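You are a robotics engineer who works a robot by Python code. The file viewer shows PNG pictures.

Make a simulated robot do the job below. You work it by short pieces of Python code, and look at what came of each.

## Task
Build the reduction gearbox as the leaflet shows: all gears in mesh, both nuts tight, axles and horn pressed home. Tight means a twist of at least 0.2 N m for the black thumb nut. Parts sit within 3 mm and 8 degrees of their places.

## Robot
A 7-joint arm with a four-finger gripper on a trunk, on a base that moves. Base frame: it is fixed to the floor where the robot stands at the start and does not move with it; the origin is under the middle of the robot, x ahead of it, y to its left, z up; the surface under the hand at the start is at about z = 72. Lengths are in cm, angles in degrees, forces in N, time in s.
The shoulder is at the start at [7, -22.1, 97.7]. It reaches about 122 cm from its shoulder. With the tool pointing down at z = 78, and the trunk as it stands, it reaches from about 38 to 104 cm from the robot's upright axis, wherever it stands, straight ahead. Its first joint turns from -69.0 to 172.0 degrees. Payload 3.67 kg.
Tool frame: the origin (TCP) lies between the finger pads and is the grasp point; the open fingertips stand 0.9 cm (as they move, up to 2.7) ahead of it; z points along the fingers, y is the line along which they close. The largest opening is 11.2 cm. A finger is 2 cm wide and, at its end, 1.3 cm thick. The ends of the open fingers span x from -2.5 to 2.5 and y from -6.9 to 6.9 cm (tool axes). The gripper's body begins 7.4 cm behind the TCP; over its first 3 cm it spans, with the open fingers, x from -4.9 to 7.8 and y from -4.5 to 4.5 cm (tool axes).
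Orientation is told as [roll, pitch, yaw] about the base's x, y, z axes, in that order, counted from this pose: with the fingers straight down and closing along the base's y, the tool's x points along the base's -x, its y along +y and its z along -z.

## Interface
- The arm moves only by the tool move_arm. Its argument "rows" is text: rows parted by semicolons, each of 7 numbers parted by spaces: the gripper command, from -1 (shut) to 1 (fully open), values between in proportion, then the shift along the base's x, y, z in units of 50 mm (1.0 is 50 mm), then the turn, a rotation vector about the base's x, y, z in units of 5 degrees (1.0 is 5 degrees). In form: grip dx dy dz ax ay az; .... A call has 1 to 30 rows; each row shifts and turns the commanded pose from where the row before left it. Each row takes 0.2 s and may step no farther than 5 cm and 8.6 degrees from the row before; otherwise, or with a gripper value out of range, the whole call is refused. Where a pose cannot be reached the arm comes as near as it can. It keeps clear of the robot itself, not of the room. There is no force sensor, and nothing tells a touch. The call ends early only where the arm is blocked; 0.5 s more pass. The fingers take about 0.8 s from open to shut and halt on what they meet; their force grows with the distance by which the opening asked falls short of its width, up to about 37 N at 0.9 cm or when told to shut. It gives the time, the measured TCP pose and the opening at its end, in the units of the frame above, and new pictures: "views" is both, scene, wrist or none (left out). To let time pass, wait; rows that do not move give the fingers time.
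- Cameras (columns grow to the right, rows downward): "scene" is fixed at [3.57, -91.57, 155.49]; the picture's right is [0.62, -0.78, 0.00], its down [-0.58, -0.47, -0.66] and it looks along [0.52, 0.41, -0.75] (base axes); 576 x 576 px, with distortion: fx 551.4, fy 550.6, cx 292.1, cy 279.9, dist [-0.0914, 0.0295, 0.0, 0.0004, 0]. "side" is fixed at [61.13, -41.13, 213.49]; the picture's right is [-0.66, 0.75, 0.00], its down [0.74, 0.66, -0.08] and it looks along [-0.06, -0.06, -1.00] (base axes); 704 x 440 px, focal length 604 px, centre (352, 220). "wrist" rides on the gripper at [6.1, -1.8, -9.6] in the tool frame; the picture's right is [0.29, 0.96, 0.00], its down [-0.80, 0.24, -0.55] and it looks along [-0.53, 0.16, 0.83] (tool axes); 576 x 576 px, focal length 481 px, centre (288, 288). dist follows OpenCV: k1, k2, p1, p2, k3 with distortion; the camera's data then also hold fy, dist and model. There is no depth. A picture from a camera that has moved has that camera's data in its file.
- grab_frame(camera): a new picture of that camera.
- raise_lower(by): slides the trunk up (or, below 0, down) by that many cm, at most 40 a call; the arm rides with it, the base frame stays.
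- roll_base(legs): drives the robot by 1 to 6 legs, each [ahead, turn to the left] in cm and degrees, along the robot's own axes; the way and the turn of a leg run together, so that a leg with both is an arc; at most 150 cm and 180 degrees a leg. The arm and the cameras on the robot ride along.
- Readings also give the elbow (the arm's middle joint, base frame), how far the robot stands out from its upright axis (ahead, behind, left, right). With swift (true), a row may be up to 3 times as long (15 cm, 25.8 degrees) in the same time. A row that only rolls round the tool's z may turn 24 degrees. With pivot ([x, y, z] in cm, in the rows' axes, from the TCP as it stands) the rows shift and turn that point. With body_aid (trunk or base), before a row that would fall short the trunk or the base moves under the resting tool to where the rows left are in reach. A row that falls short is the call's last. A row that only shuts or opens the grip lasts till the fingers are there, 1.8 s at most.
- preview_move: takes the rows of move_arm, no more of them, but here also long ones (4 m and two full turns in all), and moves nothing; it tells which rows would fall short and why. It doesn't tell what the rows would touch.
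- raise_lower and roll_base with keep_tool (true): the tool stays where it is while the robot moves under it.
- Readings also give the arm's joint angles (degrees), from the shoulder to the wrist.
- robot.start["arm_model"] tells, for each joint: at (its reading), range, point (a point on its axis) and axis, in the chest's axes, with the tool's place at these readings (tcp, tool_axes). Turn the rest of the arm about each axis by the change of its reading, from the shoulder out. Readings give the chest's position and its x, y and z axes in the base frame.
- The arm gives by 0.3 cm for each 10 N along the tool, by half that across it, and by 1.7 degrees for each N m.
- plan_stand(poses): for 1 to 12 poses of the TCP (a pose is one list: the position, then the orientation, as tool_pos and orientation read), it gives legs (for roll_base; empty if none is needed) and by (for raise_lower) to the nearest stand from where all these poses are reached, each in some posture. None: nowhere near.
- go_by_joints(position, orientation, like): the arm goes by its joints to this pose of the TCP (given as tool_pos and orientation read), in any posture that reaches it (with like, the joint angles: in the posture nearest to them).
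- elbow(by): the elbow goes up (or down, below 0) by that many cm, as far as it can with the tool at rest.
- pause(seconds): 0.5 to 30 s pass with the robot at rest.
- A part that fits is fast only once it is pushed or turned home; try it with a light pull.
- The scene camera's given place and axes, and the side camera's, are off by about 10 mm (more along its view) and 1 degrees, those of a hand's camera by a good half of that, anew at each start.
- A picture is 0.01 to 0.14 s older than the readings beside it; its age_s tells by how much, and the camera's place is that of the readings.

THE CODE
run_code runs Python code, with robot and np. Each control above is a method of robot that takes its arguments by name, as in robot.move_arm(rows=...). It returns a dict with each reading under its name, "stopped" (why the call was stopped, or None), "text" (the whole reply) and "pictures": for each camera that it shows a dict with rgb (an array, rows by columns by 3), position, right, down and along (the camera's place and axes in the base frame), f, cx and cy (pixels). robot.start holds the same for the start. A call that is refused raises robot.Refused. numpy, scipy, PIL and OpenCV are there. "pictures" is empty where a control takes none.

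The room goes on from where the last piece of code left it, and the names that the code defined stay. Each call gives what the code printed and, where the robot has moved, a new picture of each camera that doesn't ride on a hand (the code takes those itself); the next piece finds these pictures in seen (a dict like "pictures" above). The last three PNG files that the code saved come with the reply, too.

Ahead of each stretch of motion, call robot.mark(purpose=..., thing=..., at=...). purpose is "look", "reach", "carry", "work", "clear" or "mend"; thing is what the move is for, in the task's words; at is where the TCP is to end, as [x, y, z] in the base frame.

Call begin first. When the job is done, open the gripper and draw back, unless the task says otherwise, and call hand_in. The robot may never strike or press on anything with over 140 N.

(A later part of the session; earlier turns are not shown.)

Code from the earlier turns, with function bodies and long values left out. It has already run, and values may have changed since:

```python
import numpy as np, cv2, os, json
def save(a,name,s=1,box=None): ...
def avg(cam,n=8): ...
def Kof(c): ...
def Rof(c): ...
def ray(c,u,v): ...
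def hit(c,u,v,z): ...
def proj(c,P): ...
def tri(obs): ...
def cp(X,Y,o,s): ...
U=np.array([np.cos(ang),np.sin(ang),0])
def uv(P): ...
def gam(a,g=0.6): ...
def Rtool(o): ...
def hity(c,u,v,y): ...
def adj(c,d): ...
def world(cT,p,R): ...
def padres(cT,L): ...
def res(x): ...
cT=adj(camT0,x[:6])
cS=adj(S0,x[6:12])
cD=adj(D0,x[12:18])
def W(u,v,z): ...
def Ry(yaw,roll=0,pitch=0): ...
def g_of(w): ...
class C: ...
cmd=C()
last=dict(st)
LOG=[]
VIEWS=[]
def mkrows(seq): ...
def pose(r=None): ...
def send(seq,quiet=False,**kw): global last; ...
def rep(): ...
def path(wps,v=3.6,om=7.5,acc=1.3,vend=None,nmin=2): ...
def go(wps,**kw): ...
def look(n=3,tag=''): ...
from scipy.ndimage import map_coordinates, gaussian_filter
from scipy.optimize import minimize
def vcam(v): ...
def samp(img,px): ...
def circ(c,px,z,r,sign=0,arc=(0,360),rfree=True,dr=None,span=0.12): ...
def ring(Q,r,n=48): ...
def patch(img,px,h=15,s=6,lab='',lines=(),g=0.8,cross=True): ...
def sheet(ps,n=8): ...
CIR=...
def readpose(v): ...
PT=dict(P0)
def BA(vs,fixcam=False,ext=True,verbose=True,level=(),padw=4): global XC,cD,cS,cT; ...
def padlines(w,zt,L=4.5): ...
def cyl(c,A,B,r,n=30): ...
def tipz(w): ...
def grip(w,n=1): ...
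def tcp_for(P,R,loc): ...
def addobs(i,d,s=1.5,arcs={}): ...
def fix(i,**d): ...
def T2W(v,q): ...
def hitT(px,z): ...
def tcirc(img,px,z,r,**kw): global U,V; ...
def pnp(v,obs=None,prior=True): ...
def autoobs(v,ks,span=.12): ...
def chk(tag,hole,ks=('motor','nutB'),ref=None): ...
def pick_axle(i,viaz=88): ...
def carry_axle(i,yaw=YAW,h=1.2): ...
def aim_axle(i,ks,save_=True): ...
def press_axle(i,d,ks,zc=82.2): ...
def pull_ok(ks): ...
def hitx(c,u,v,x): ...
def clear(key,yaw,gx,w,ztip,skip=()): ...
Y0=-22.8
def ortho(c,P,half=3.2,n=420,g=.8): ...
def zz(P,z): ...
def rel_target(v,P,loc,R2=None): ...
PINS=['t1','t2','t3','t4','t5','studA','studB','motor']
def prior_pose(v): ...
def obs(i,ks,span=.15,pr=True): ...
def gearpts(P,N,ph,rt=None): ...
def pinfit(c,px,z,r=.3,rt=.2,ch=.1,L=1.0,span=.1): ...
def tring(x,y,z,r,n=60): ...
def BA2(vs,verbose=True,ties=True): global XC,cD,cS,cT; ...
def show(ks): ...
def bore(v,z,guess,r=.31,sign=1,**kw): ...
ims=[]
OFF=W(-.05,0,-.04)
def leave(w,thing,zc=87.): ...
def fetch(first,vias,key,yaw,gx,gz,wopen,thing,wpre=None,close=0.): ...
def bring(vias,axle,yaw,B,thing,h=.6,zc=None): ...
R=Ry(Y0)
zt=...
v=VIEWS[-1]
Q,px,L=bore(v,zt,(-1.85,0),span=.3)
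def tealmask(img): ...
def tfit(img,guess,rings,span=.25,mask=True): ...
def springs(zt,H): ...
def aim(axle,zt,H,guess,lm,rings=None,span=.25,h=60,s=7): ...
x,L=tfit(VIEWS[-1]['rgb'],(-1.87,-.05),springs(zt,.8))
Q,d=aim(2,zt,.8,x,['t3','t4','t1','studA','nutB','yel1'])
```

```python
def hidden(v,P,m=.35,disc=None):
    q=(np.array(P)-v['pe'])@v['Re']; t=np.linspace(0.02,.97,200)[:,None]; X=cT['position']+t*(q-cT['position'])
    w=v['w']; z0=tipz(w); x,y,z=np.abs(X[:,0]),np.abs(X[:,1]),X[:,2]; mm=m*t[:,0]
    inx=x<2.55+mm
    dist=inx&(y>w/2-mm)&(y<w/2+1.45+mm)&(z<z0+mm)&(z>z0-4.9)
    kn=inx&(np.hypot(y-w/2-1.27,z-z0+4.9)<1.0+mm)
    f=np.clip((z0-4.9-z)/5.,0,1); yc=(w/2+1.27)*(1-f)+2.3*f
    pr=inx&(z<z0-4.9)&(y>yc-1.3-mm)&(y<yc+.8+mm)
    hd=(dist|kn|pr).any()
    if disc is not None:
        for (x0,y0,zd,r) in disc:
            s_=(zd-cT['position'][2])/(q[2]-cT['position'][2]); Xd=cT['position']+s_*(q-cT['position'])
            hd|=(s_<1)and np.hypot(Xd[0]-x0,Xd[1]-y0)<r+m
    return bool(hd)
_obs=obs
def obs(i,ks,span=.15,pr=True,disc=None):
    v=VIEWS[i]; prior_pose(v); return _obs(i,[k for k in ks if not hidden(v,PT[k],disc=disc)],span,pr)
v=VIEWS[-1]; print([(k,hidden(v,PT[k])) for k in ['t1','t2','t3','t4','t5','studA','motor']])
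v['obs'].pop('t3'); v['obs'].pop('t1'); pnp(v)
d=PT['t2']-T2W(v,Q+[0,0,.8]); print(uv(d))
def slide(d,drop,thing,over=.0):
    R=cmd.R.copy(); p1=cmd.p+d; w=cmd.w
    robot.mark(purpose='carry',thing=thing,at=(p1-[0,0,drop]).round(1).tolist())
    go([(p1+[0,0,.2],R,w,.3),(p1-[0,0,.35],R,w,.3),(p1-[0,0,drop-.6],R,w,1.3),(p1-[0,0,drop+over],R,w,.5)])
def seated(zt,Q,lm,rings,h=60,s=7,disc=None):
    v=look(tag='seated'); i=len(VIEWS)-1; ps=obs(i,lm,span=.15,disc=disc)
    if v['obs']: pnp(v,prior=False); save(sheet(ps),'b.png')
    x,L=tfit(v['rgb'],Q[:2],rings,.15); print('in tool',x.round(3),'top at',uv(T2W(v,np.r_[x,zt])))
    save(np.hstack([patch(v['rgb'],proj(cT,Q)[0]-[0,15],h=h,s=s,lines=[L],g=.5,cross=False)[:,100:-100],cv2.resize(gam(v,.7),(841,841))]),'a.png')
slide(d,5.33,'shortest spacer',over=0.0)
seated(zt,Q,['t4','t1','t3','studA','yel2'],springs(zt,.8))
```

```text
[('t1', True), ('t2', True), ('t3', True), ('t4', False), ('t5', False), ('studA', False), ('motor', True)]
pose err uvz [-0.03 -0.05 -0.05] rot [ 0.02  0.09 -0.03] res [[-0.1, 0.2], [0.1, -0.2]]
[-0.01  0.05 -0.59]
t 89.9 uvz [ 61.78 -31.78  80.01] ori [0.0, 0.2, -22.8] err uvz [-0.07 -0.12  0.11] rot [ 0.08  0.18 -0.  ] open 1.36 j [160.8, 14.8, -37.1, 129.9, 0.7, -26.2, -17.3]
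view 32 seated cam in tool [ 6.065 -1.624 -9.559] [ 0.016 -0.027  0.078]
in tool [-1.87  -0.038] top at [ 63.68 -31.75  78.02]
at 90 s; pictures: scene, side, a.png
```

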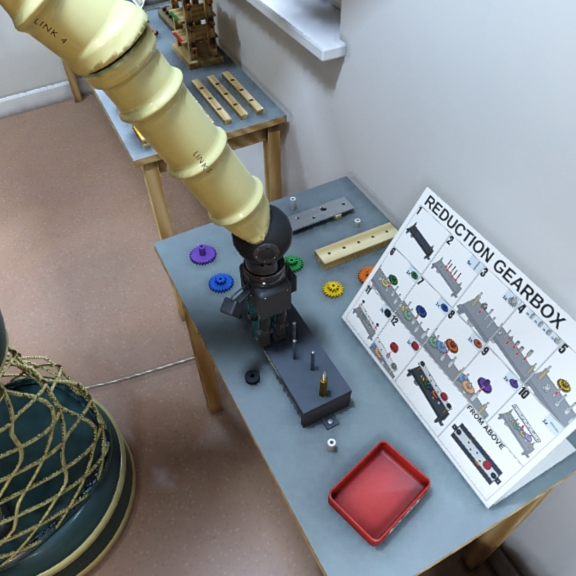

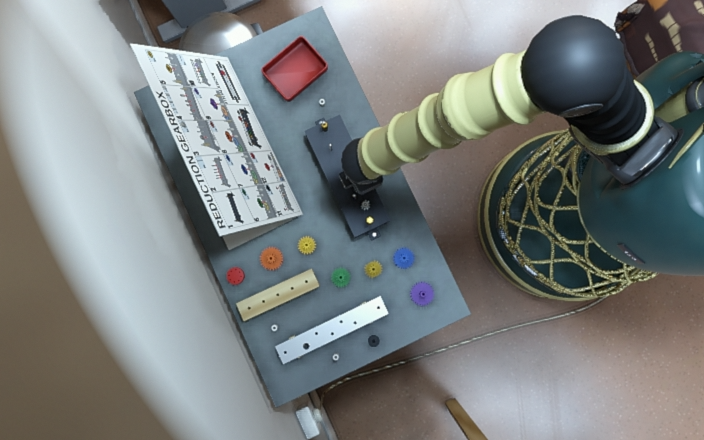

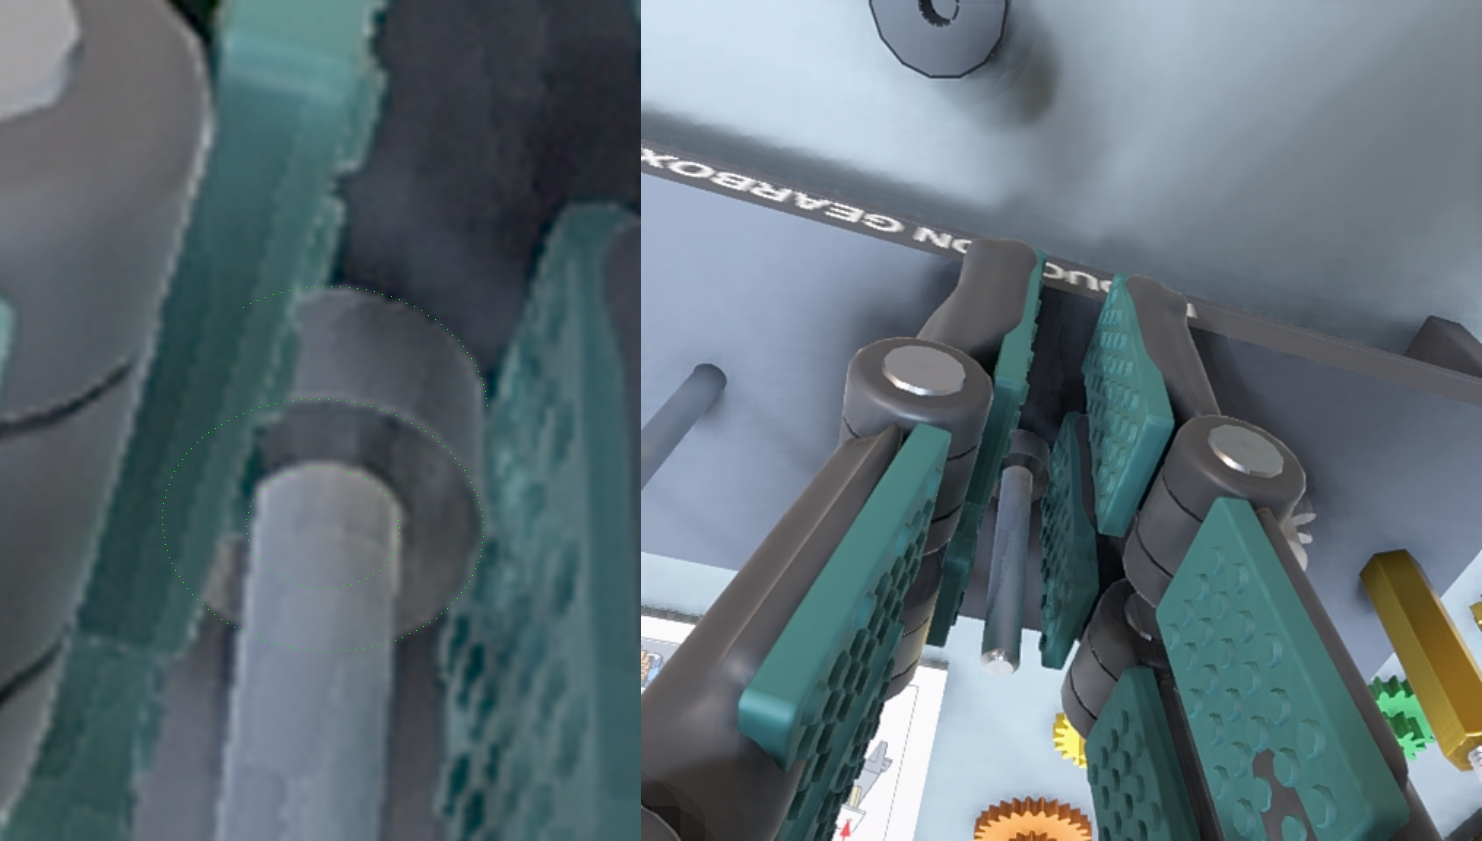

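```python
zt=fetch(leave(1.9,'spacer'),[(W(68,-27,88),R,2.2),(W(85,-14.5,85),R,2.6)],'sp2',Y0,1.85,1.75,2.6,'second spacer',wpre=1.5)
x,L=tfit(VIEWS[-1]['rgb'],(1.85,-.05),springs(zt,1.55)); print(x)
save(patch(VIEWS[-1]['rgb'],proj(cT,[x[0],x[1],zt])[0],h=60,s=5,lines=[L],g=.5,cross=False),'c.png')
if 1.2<last['opening']<1.5:
    bring([(W(84,-15,85),R,0.),(W(70,-29,89),R,0.)],3,Y0,(x[0],x[1],zt+1.55),'second spacer')
    Q,d=aim(3,zt,1.55,x,['t2','t4','t1','t5','studA','studB','motor'])
```

```text
t 96.1 uvz [ 96.45 -10.51  75.29] ori [0.0, 0.1, -23.0] err uvz [ 0.02 -0.16 -0.04] rot [ 0.04  0.09 -0.2 ] open 1.33 j [127.7, 8.9, -17.5, 79.3, 11.4, -48.9, -2.2]
view 33 sp2 gripped cam in tool [ 6.031 -1.749 -9.579] [-0.021  0.059  0.084]
top of part at tool z 1.747
[ 1.86666136 -0.05710831]
t 100.0 uvz [ 66.99 -34.98  86.4 ] ori [0.0, 0.1, -23.0] err uvz [-0.18 -0.26  0.07] rot [ 0.04  0.09 -0.2 ] open 1.33 j [162.9, 14.1, -39.1, 120.8, 0.6, -37.1, -18.7]
view 34 hover t3 cam in tool [ 5.979 -1.77  -9.48 ] [ 0.084 -0.05   0.092]
34 t2 [ 63.67 -31.87  82.4 ] map [ 63.67 -31.77  82.4 ] 0
34 t4 [ 63.66 -38.1   82.4 ] map [ 63.62 -38.01  82.4 ] 0
34 t1 [ 65.28 -29.1   82.4 ] map [ 65.28 -29.    82.4 ] 0
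34 t5 [ 65.25 -41.44  82.4 ] map [ 65.2  -41.36  82.4 ] 0
34 motor [ 63.73 -26.55  78.82] map [ 63.67 -26.48  78.82] 0
pose err uvz [-0.13 -0.19  0.02] rot [ 0.03  0.07 -0.19] res [[0.0, 0.7], [-0.1, 0.0], [0.0, 0.1], [0.1, -0.2], [-0.0, -1.9]]
part in tool [ 1.86  -0.044  1.747] d [ 0.08  0.17 -0.67]
at 100 s; pictures: scene, side, c.png, b.png, a.png
```

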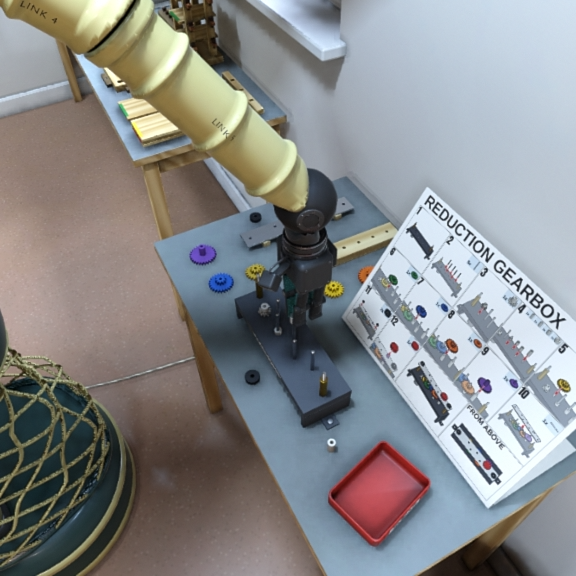

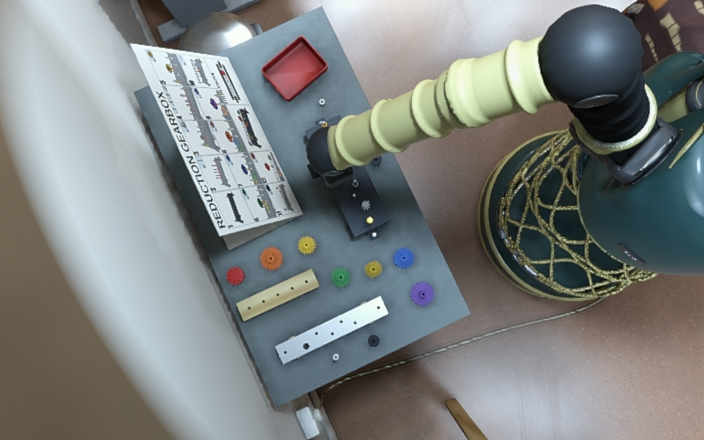

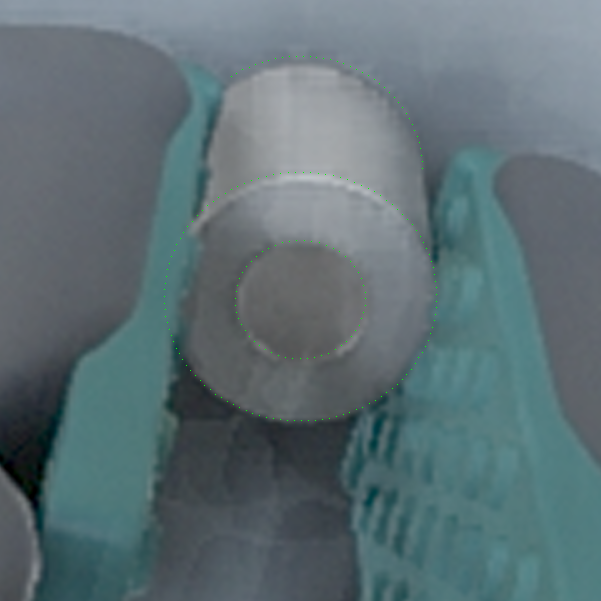

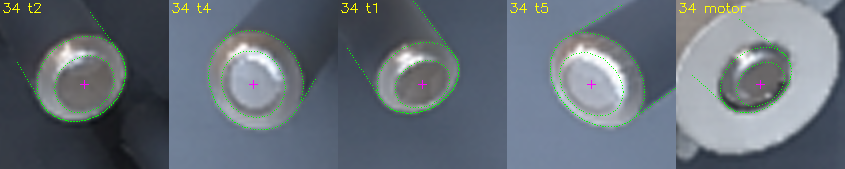

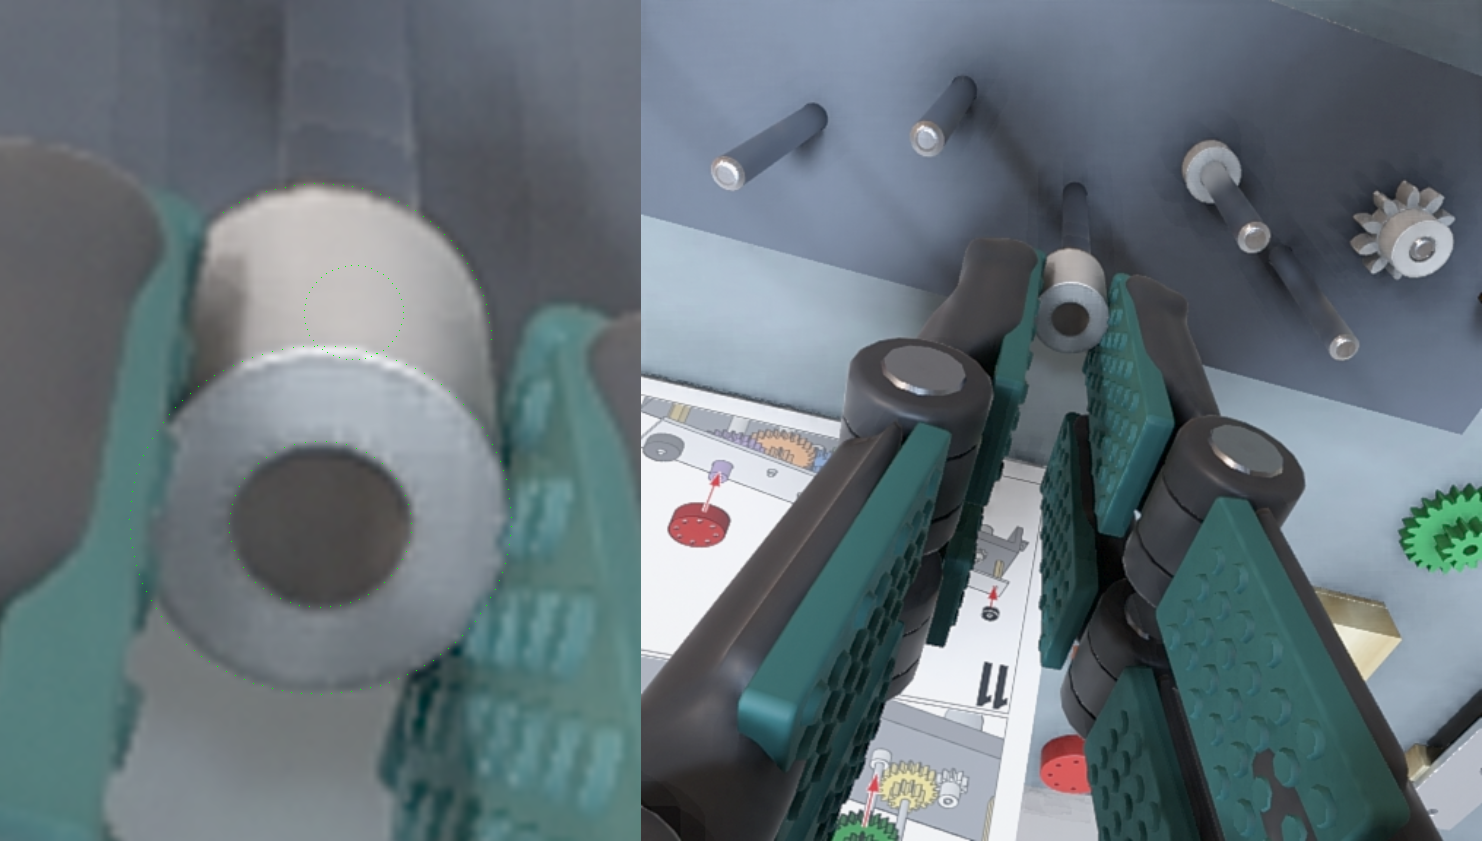

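```python
PINS.remove('motor'); CIR['motor']=(78.85,.31,0)
def nudge(d,h=.2):
    go([(cmd.p+d+[0,0,h],cmd.R.copy(),cmd.w,.3)])
nudge(d*[.8,.8,1],.2)
Q,d=aim(3,zt,1.55,Q[:2],['t2','t4','t1','t5'],span=.06)
for l in LOG[-12:]: print(l[3]['robot x, y, heading'],l[3]['chest position'],uv(np.array(l[3]['tool_pos'])-l[0]))
```

```text
t 100.8 uvz [ 67.2  -34.85  85.81] ori [0.0, 0.2, -23.0] err uvz [-0.03 -0.26 -0.05] rot [ 0.08  0.18 -0.2 ] open 1.33 j [162.4, 14.3, -38.9, 120.8, 0.7, -36.7, -18.6]
view 35 hover t3 cam in tool [ 5.995 -1.672 -9.769] [ 0.065 -0.087 -0.019]
35 t2 [ 63.73 -31.78  82.4 ] map [ 63.67 -31.77  82.4 ] 0
35 t4 [ 63.72 -38.05  82.4 ] map [ 63.62 -38.01  82.4 ] 0
35 t1 [ 65.35 -28.99  82.4 ] map [ 65.28 -29.    82.4 ] 0
35 t5 [ 65.33 -41.41  82.4 ] map [ 65.2  -41.36  82.4 ] 0
pose err uvz [-0.03 -0.2  -0.03] rot [ 0.05  0.08 -0.21] res [[0.0, 0.6], [-0.1, 0.0], [-0.0, -0.1], [0.1, -0.3]]
part in tool [ 1.861 -0.043  1.747] d [-0.08  0.04 -0.15]
[0.02, 0.08, 0.1] [-0.04, -0.06, 97.73] [-0.1  -0.01  0.02]
[0.02, 0.08, 0.1] [-0.04, -0.09, 97.77] [ 0.12 -0.12 -0.17]
[0.02, 0.08, 0.1] [-0.03, -0.08, 97.77] [ 0.03  0.02 -0.04]
[0.01, 0.08, 0.1] [-0.11, 0.02, 97.8] [-0.05  0.09  0.45]
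[0.02, 0.08, 0.1] [-0.01, -0.03, 97.71] [ 0.03  0.09 -0.17]
[0.02, 0.08, 0.1] [-0.03, -0.0, 97.69] [-0.07 -0.18 -0.11]
[0.02, 0.08, 0.1] [-0.03, -0.01, 97.7] [ 0.02 -0.   -0.1 ]
[0.02, 0.08, 0.1] [-0.05, -0.01, 97.7] [-0.07 -0.12  0.11]
[0.02, 0.08, 0.1] [-0.03, -0.01, 97.7] [ 0.04  0.03 -0.01]
[0.02, 0.08, 0.1] [-0.01, -0.02, 97.73] [ 0.02 -0.16 -0.04]
[0.02, 0.08, 0.1] [-0.04, -0.0, 97.73] [-0.18 -0.26  0.07]
[0.02, 0.08, 0.1] [-0.01, -0.03, 97.73] [-0.03 -0.26 -0.05]
at 101 s; pictures: scene, side, b.png, a.png
```

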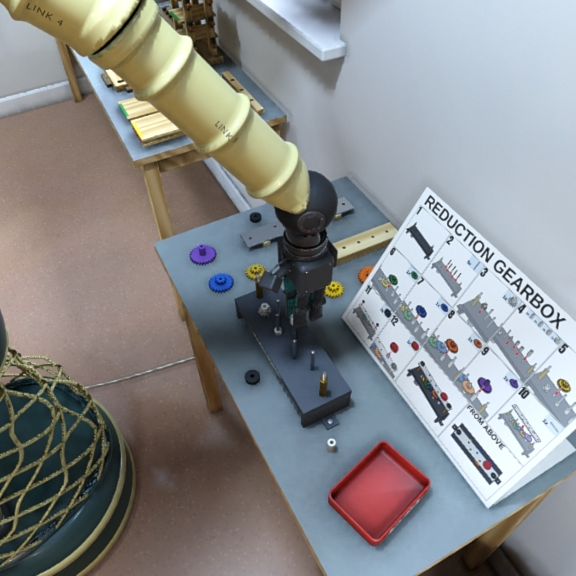

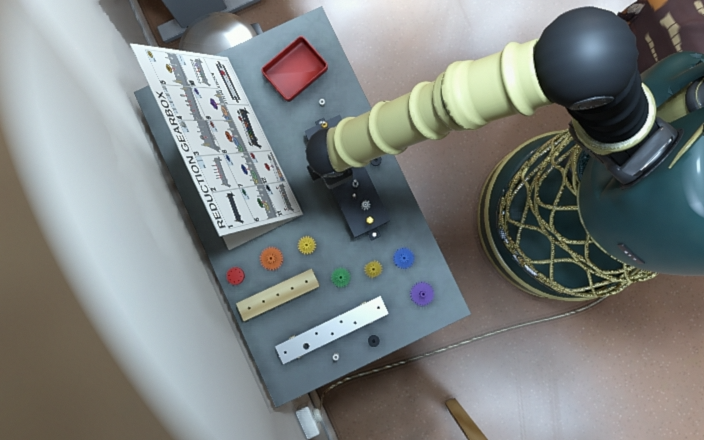

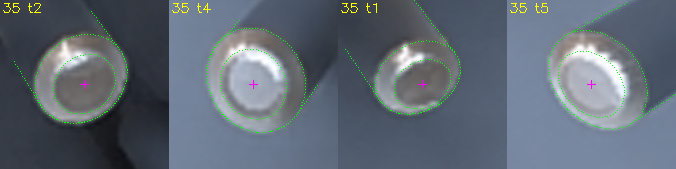

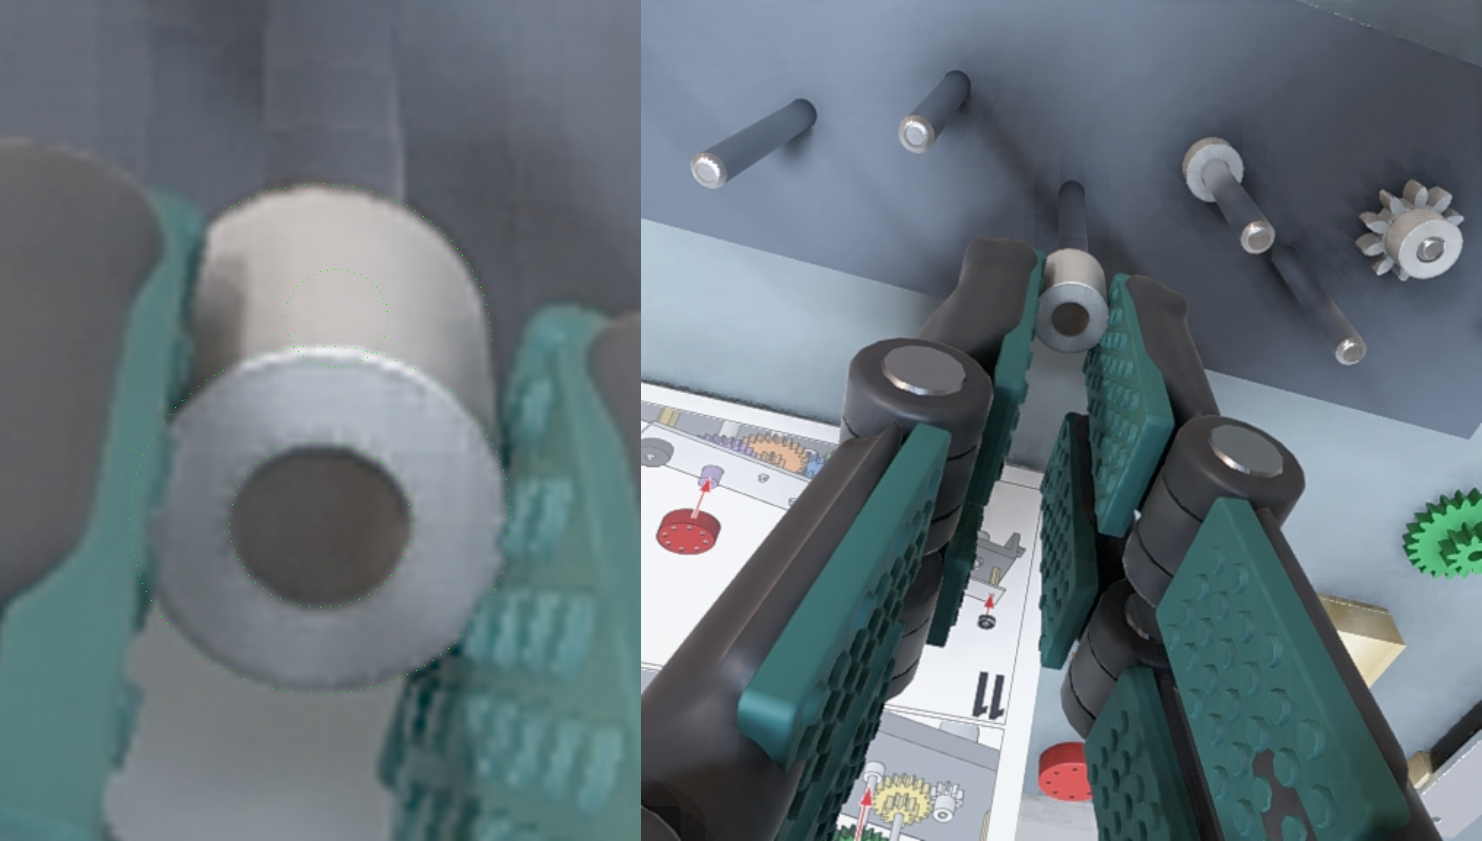

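```python
def slide(d,drop,thing,over=.0):
    R=cmd.R.copy(); p1=cmd.p+d; w=cmd.w
    robot.mark(purpose='carry',thing=thing,at=(p1-[0,0,drop]).round(1).tolist())
    h=min(.2,-d[2]*.5)
    go([(p1+[0,0,h],R,w,.25),(p1-[0,0,.35],R,w,.3),(p1-[0,0,drop-.6],R,w,1.3),(p1-[0,0,drop+over],R,w,.5)])
slide(d*[.8,.8,1],5.3,'second spacer')
seated(zt,Q,['t4','t2','t1','t5'],springs(zt,1.55))
```

```text
t 102.6 uvz [ 67.18 -34.79  80.47] ori [-0.1, 0.1, -22.9] err uvz [ 0.02 -0.24  0.06] rot [-0.05  0.13 -0.1 ] open 1.33 j [158.2, 17.2, -37.7, 122.0, 0.7, -30.6, -18.6]
view 36 seated cam in tool [ 6.106 -1.612 -9.607] [-0.033  0.1    0.02 ]
36 t4 [ 63.72 -37.99  82.4 ] map [ 63.62 -38.01  82.4 ] 0
36 t2 [ 63.76 -31.78  82.4 ] map [ 63.67 -31.77  82.4 ] 0
pose err uvz [-0.1  -0.17  0.09] rot [-0.    0.16 -0.14] res [[-0.0, -0.1], [0.0, 0.1]]
in tool [ 1.857 -0.043] top at [ 65.2  -34.77  78.76]
at 103 s; pictures: scene, side, b.png, a.png
```

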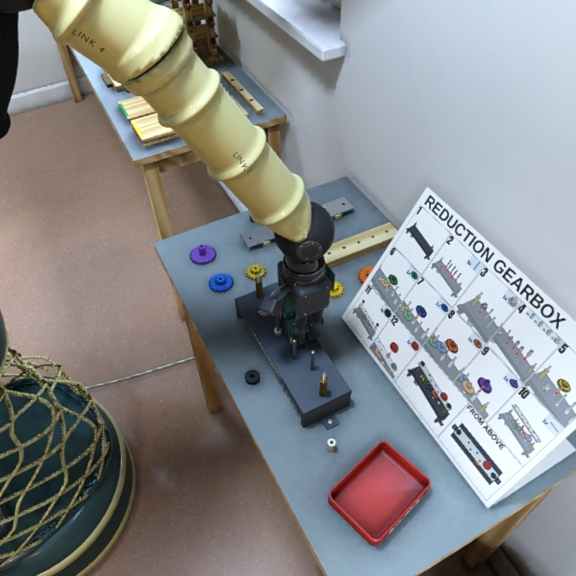

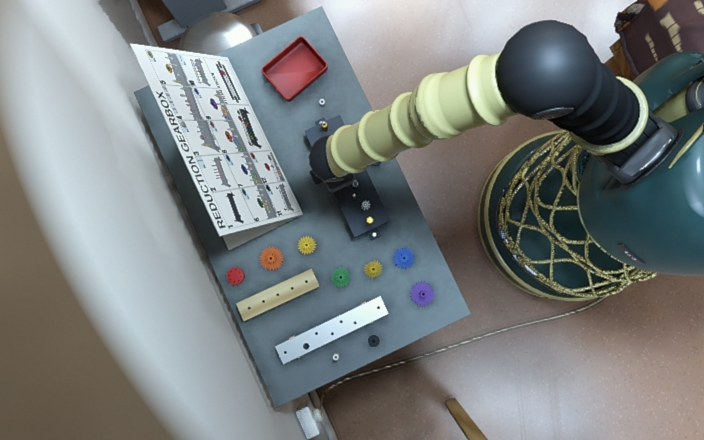

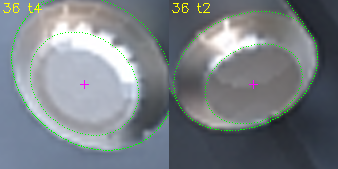

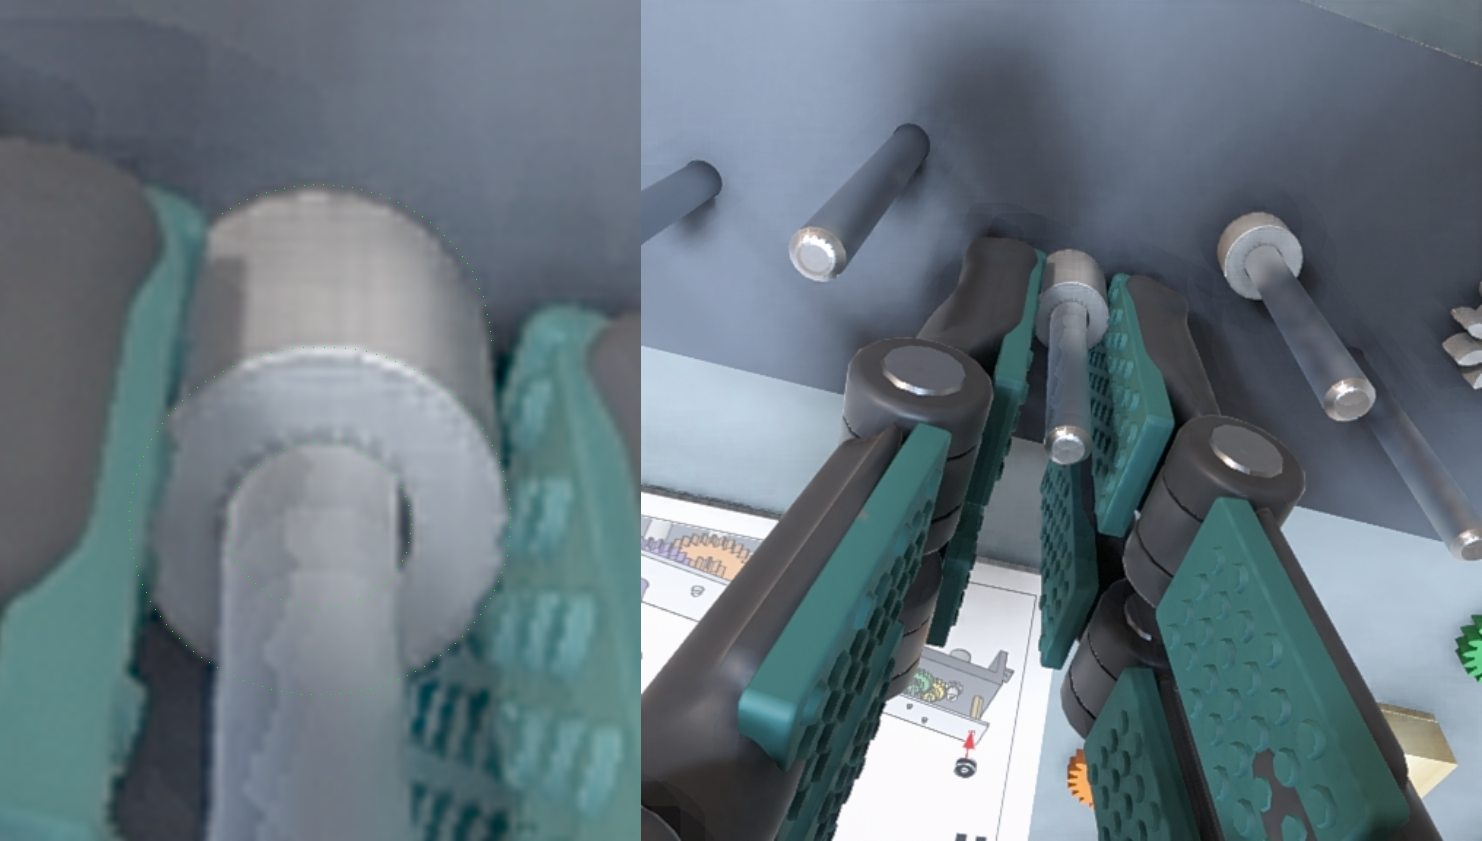

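```python
for p in[(673,403),(829,265),(724,146),(569,280)]: print(uv(hit(cD,*cp(*p,(120,0),4),74.8)))
show(['sp3','sp4','tc1'])
R=Ry(Y0); tg=tcp_for(PT['sp3'],R,(-1.85,0,1.5))
seq=path([(zz(cmd.p,87),R,1.9,2.2),(W(63,-47,87.5),R,2.2),(tg+[0,0,6],R,2.4),(tg+[0,0,3.5],R,2.4),(tg,R,2.2,1.3)])
print(robot.preview_move(rows=mkrows(seq))['text'])
print([uv(s_[0]).tolist() for s_ in seq])
```

```text
[ 69.14 -56.67  74.8 ]
[ 57.34 -60.18  74.8 ]
[ 59.84 -69.39  74.8 ]
[ 71.52 -66.01  74.8 ]
sp3 [ 62.05 -53.21  74.3 ]; sp4 [84.52  1.49 75.12]; tc1 [52.39  6.33 71.97]
every row is in reach
[[67.17, -34.56, 81.06], [67.17, -34.56, 82.91], [67.17, -34.56, 85.07], [67.1, -34.75, 87.09], [66.22, -37.52, 87.31], [65.13, -40.88, 87.42], [64.01, -44.23, 87.48], [62.78, -47.55, 87.45], [61.51, -50.47, 86.0], [60.49, -52.72, 83.5], [60.25, -53.21, 80.71], [60.25, -53.21, 79.04], [60.25, -53.21, 77.76], [60.25, -53.21, 76.48], [60.25, -53.21, 75.84]]
at 103 s; pictures: scene, side
```

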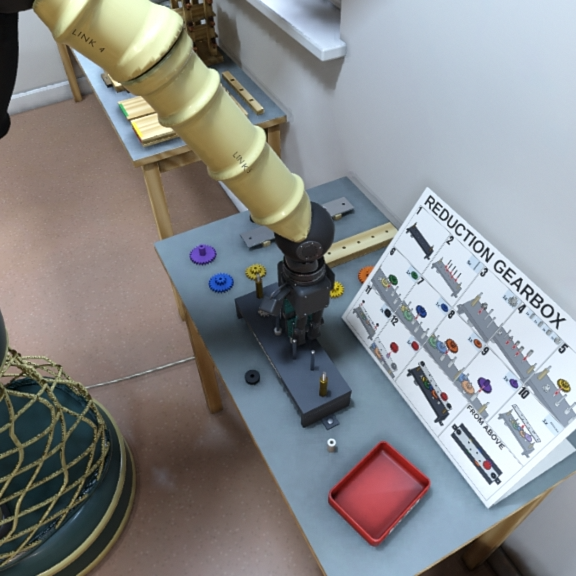

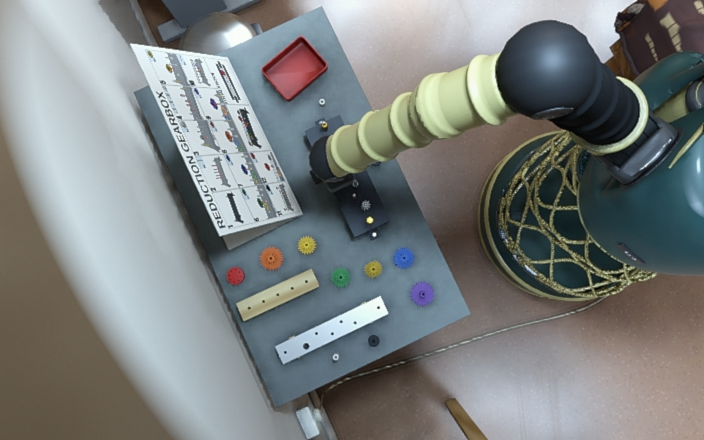

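```python
OFF=W(-.05,-.1,-.03)
zt=fetch(leave(1.9,'spacer'),[(W(63,-47,87.5),R,2.2),(tg+[0,0,6.5],R,2.4)],'sp3',Y0,-1.85,1.5,2.4,'third spacer',wpre=1.5)
x,L=tfit(VIEWS[-1]['rgb'],(-1.85,-.05),springs(zt,2.35)); print(x)
save(patch(VIEWS[-1]['rgb'],proj(cT,[x[0],x[1],zt])[0]-[0,15],h=60,s=5,lines=[L],g=.5,cross=False),'c.png')
if 1.2<last['opening']<1.5:
    bring([(W(60.3,-52.5,85),R,0.),(W(60.5,-46,88.7),R,0.)],4,Y0,(x[0],x[1],zt+2.35),'third spacer',h=.7)
    Q,d=aim(4,zt,2.35,x,['t2','t3','t1','t5','studA','studB','nutB'])
```

```text
t 107.3 uvz [ 60.21 -53.24  75.84] ori [0.2, 0.2, -22.9] err uvz [-0.04 -0.12  0.01] rot [ 0.26  0.11 -0.1 ] open 1.29 j [157.0, 26.2, -57.5, 118.6, 13.6, -28.5, -50.1]
view 37 sp3 gripped cam in tool [ 6.148 -1.811 -9.575] [ 0.073 -0.002  0.057]
top of part at tool z 1.516
[-1.96006851 -0.02599701]
t 110.0 uvz [ 61.85 -37.95  86.97] ori [0.2, 0.2, -22.9] err uvz [ 0.13 -0.06 -0.03] rot [ 0.26  0.11 -0.1 ] open 1.29 j [157.7, 4.6, -51.0, 125.7, 23.3, -39.1, -45.3]
view 38 hover t4 cam in tool [ 6.203 -1.834 -9.725] [-0.001  0.043  0.111]
38 nutB [ 56.7  -35.45  73.21] map [ 56.57 -35.42  73.21] 1.306
pose err uvz [-0.01 -0.1   0.02] rot [ 0.16  0.09 -0.11] res [[-0.0, -0.1]]
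part in tool [-1.956 -0.033  1.516] d [-0.03  0.01 -0.75]
at 110 s; pictures: scene, side, c.png, b.png, a.png
```

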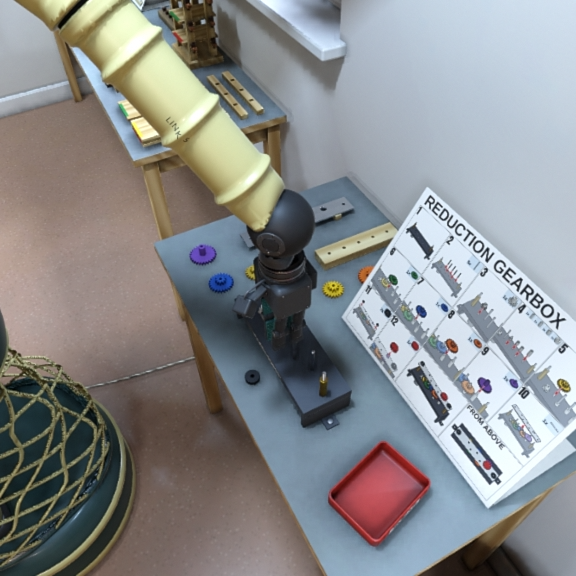

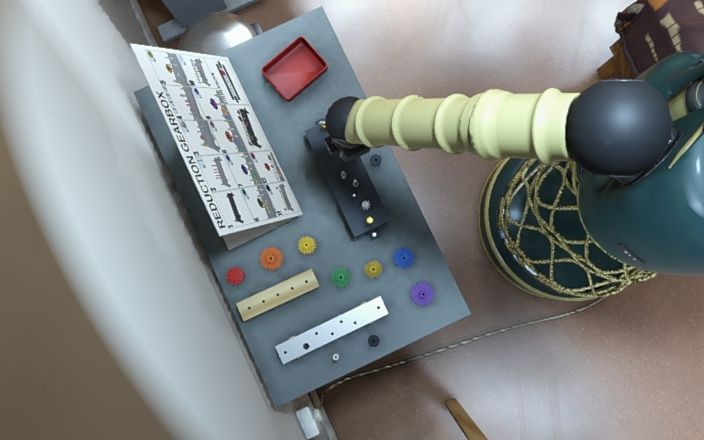

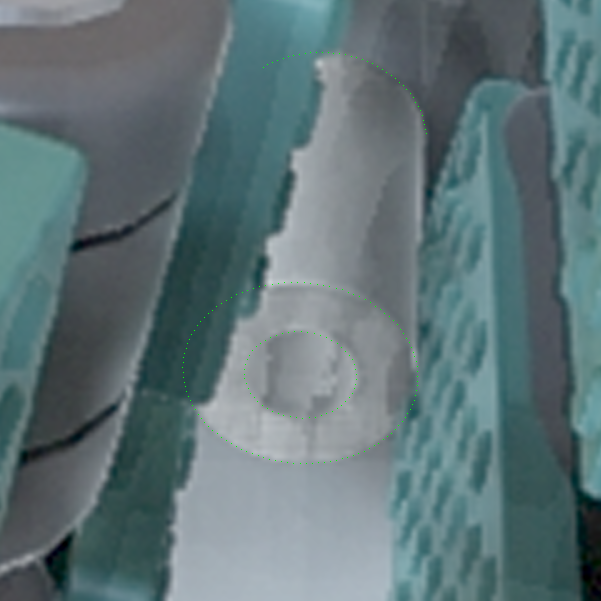

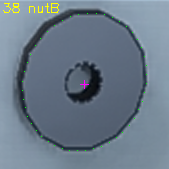

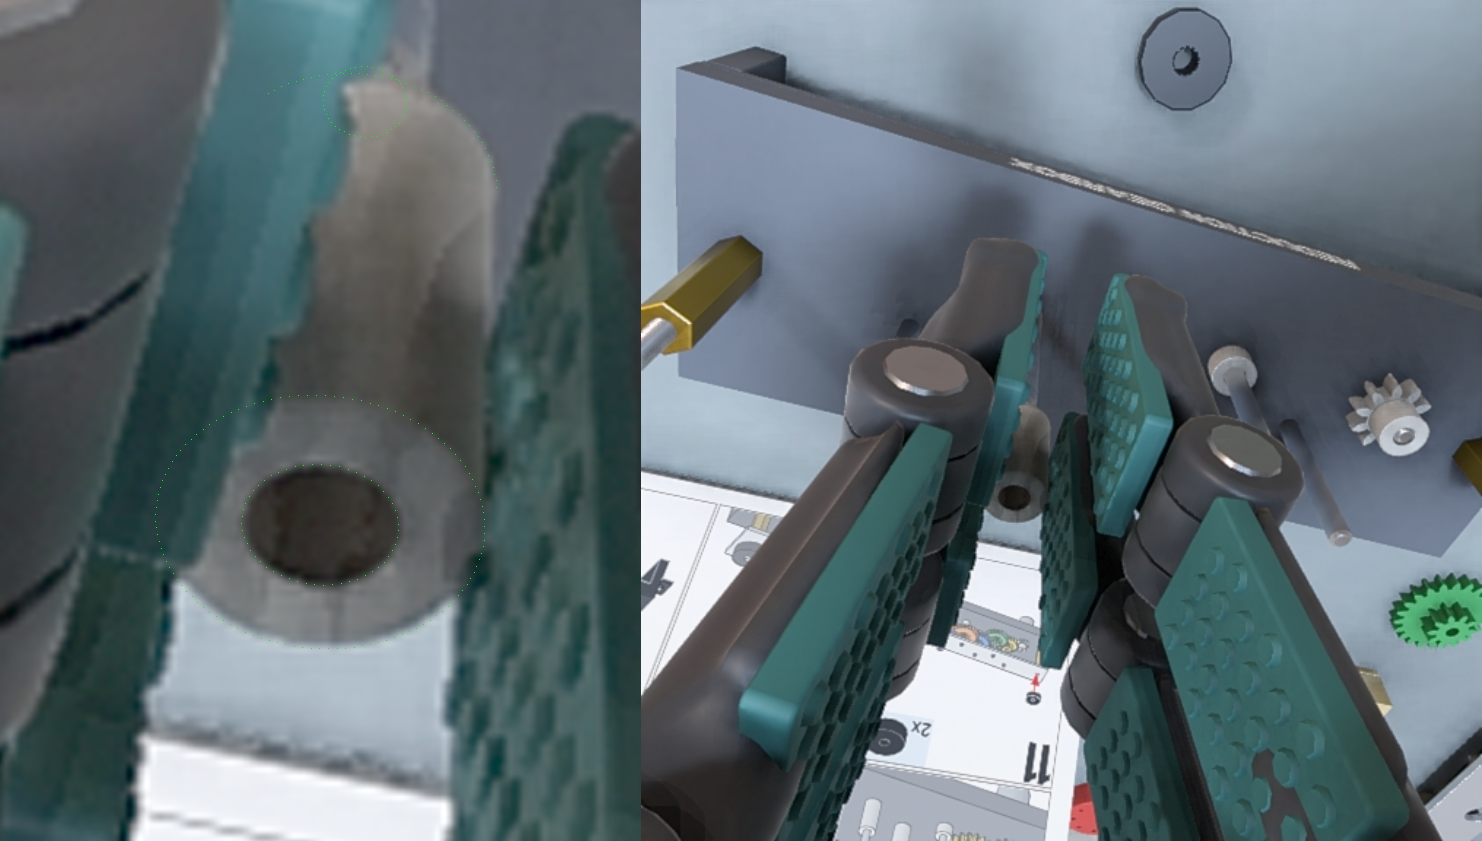

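```python
def corner(v,k,win=4):
    g=cv2.cvtColor(gam(v['rgb'],.7),cv2.COLOR_RGB2GRAY).astype(np.float32); p=proj(vcam(v),PT[k]).astype(np.float32).reshape(1,1,2)
    q=cv2.cornerSubPix(g,p.copy(),(win,win),(-1,-1),(3,40,.01))[0,0]; v['obs'][k]=tuple(q.astype(float))
    return patch(v['rgb'],q,h=14,s=6,lab=k)
v=VIEWS[-1]; i=len(VIEWS)-1
ps=_obs(i,['t1'],.12)+[corner(v,k) for k in('bc3','bc4','bc2')]
save(sheet(ps),'b.png'); pnp(v)
d=PT['t4']-T2W(v,Q+[0,0,2.27]); print(uv(d))
```

```text
38 t1 [ 65.23 -29.04  82.4 ] map [ 65.28 -29.    82.4 ] 0
pose err uvz [-0.01 -0.12  0.08] rot [ 0.19  0.12 -0.09] res [[-0.1, 0.1], [-0.0, 0.3], [1.8, 0.1], [-0.3, -0.4], [0.1, -0.3]]
[-0.02  0.02 -0.88]
at 110 s; pictures: b.png
```

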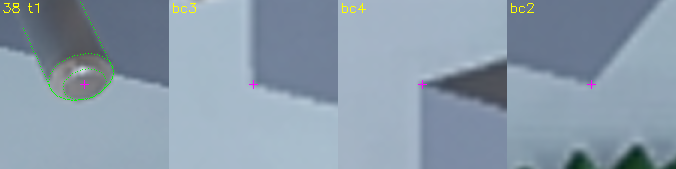

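```python
slide(d,5.2,'third spacer')
seated(zt,Q,['nutB','t2','t1','t5'],springs(zt,2.27))
```

```text
t 112.3 uvz [ 61.65 -38.01  81.  ] ori [0.1, -0.2, -23.1] err uvz [-0.04 -0.15  0.08] rot [ 0.01 -0.22 -0.3 ] open 1.29 j [154.5, 9.5, -48.3, 127.3, 25.8, -31.1, -47.2]
view 39 seated cam in tool [ 5.999 -1.795 -9.584] [ 0.149  0.085 -0.106]
39 nutB [ 56.63 -35.48  73.21] map [ 56.57 -35.42  73.21] 1.305
pose err uvz [-0.08 -0.13  0.07] rot [-0.02 -0.14 -0.25] res [[0.0, -0.0]]
in tool [-1.961 -0.038] top at [ 63.58 -38.04  79.48]
at 112 s; pictures: scene, side, b.png, a.png
```

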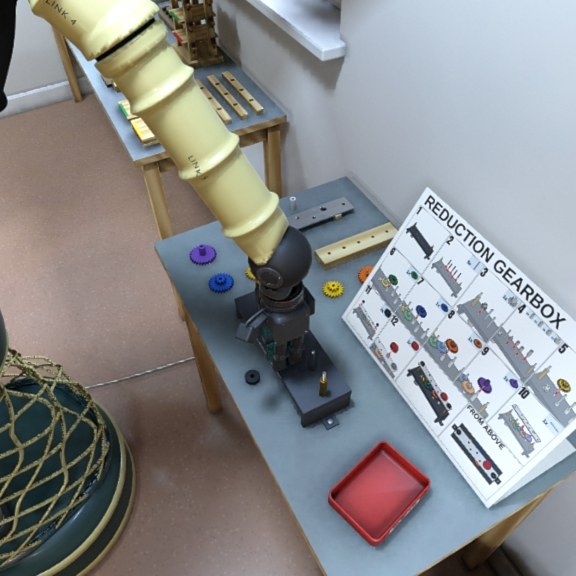

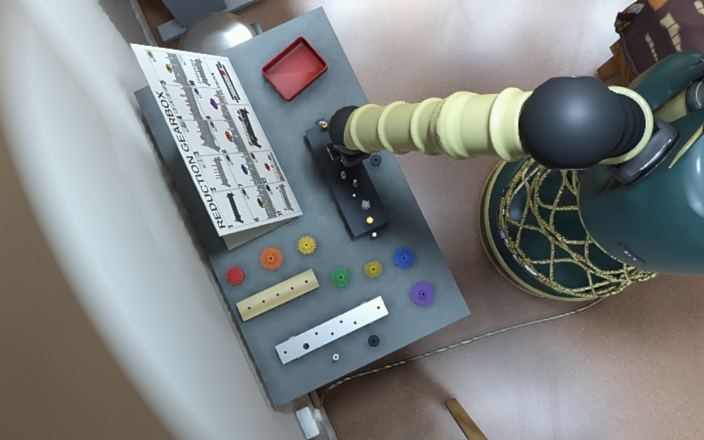

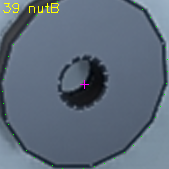

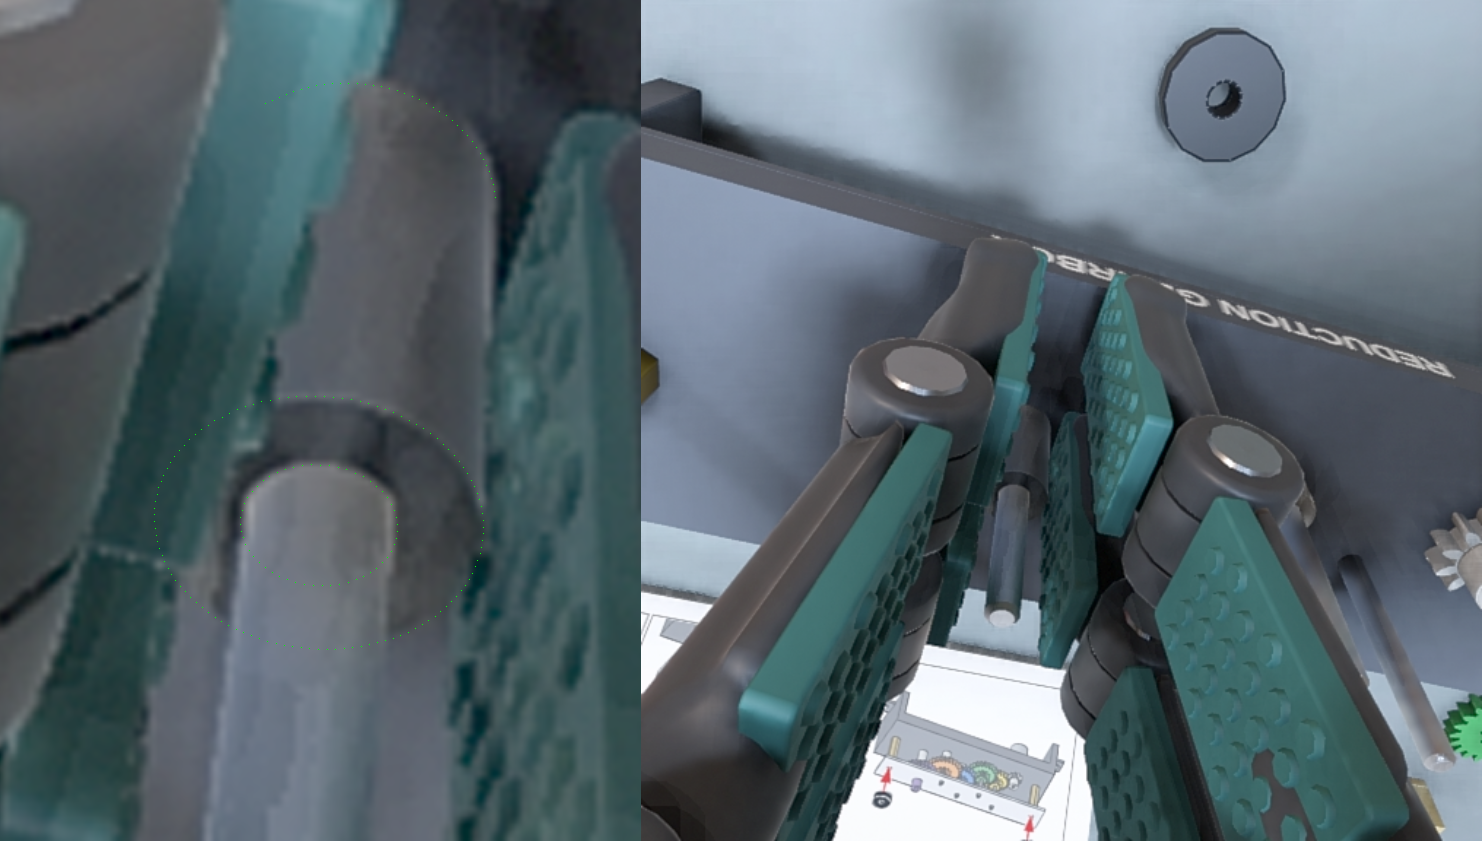

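```python
def hitu(c,u,v,uu):
    r=ray(c,u,v); p=np.array(c['position']); return p+r*(uu-p@U)/(r@U)
a=hitu(cS,345.5,42,104); print('sill at wall',uv(a)); print('sill corner',uv(hit(cS,322.5,50,a[2])),uv(hit(cS,262,0,a[2])))
save(gam(seen['scene'],.9),'a.png',6,(250,0,380,90))
```

```text
sill at wall [104.    13.01 102.95]
sill corner [ 97.66  12.06 102.95] [ 98.64  43.29 102.95]
at 112 s; pictures: a.png
```

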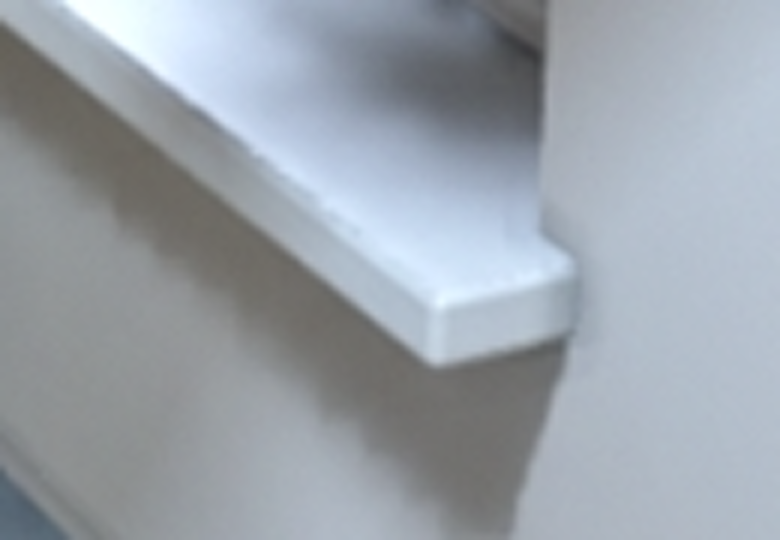

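```python
OFF=W(-.05,-.05,-.03)
zt=fetch(leave(1.9,'spacer'),[(W(66,-28,88.5),R,2.2),(W(80,-7,85.5),R,2.6)],'sp4',Y0,1.85,1.3,2.6,'tallest spacer',wpre=1.5)
x,L=tfit(VIEWS[-1]['rgb'],(1.85,-.05),springs(zt,3.05)); print(x)
save(patch(VIEWS[-1]['rgb'],proj(cT,[x[0],x[1],zt])[0]-[0,15],h=60,s=5,lines=[L],g=.5,cross=False),'c.png')
if 1.2<last['opening']<1.5:
    OFF=W(-.07,-.13,-.02)
    bring([(W(81,-10,85),R,0.),(W(70,-32,89.5),R,0.)],5,Y0,(x[0],x[1],zt+3.05),'tallest spacer',h=.6)
    Q,d=aim(5,zt,3.05,x,['t2','t3','t4','t1','studB','nutB'])
```

```text
t 118.6 uvz [86.52  1.47 76.49] ori [0.0, 0.1, -22.7] err uvz [ 0.1  -0.06  0.04] rot [0.04 0.09 0.1 ] open 1.32 j [130.9, -12.1, -24.5, 93.4, 36.1, -48.1, -11.3]
view 40 sp4 gripped cam in tool [ 6.187 -1.703 -9.599] [ 0.096 -0.02   0.096]
top of part at tool z 1.338
[ 1.90232452 -0.05562683]
t 122.9 uvz [ 67.13 -41.19  87.51] ori [0.0, 0.1, -22.7] err uvz [-0.04 -0.02  0.1 ] rot [0.04 0.09 0.1 ] open 1.32 j [156.0, 9.4, -50.2, 117.3, 18.9, -41.7, -41.2]
view 41 hover t5 cam in tool [ 6.099 -1.785 -9.509] [ 0.124 -0.018  0.185]
41 t3 [ 65.28 -34.75  82.39] map [ 65.25 -34.78  82.39] 0
41 t4 [ 63.65 -37.99  82.4 ] map [ 63.62 -38.01  82.4 ] 0
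41 studB [ 64.4  -46.28  83.45] map [ 64.37 -46.32  83.45] 0
pose err uvz [-0.05 -0.07  0.07] rot [ 0.    0.07 -0.03] res [[-0.0, -0.2], [0.1, 0.2], [-0.1, -0.0]]
part in tool [ 1.898 -0.047  1.338] d [-0.02 -0.07 -0.69]
at 123 s; pictures: scene, side, c.png, b.png, a.png
```

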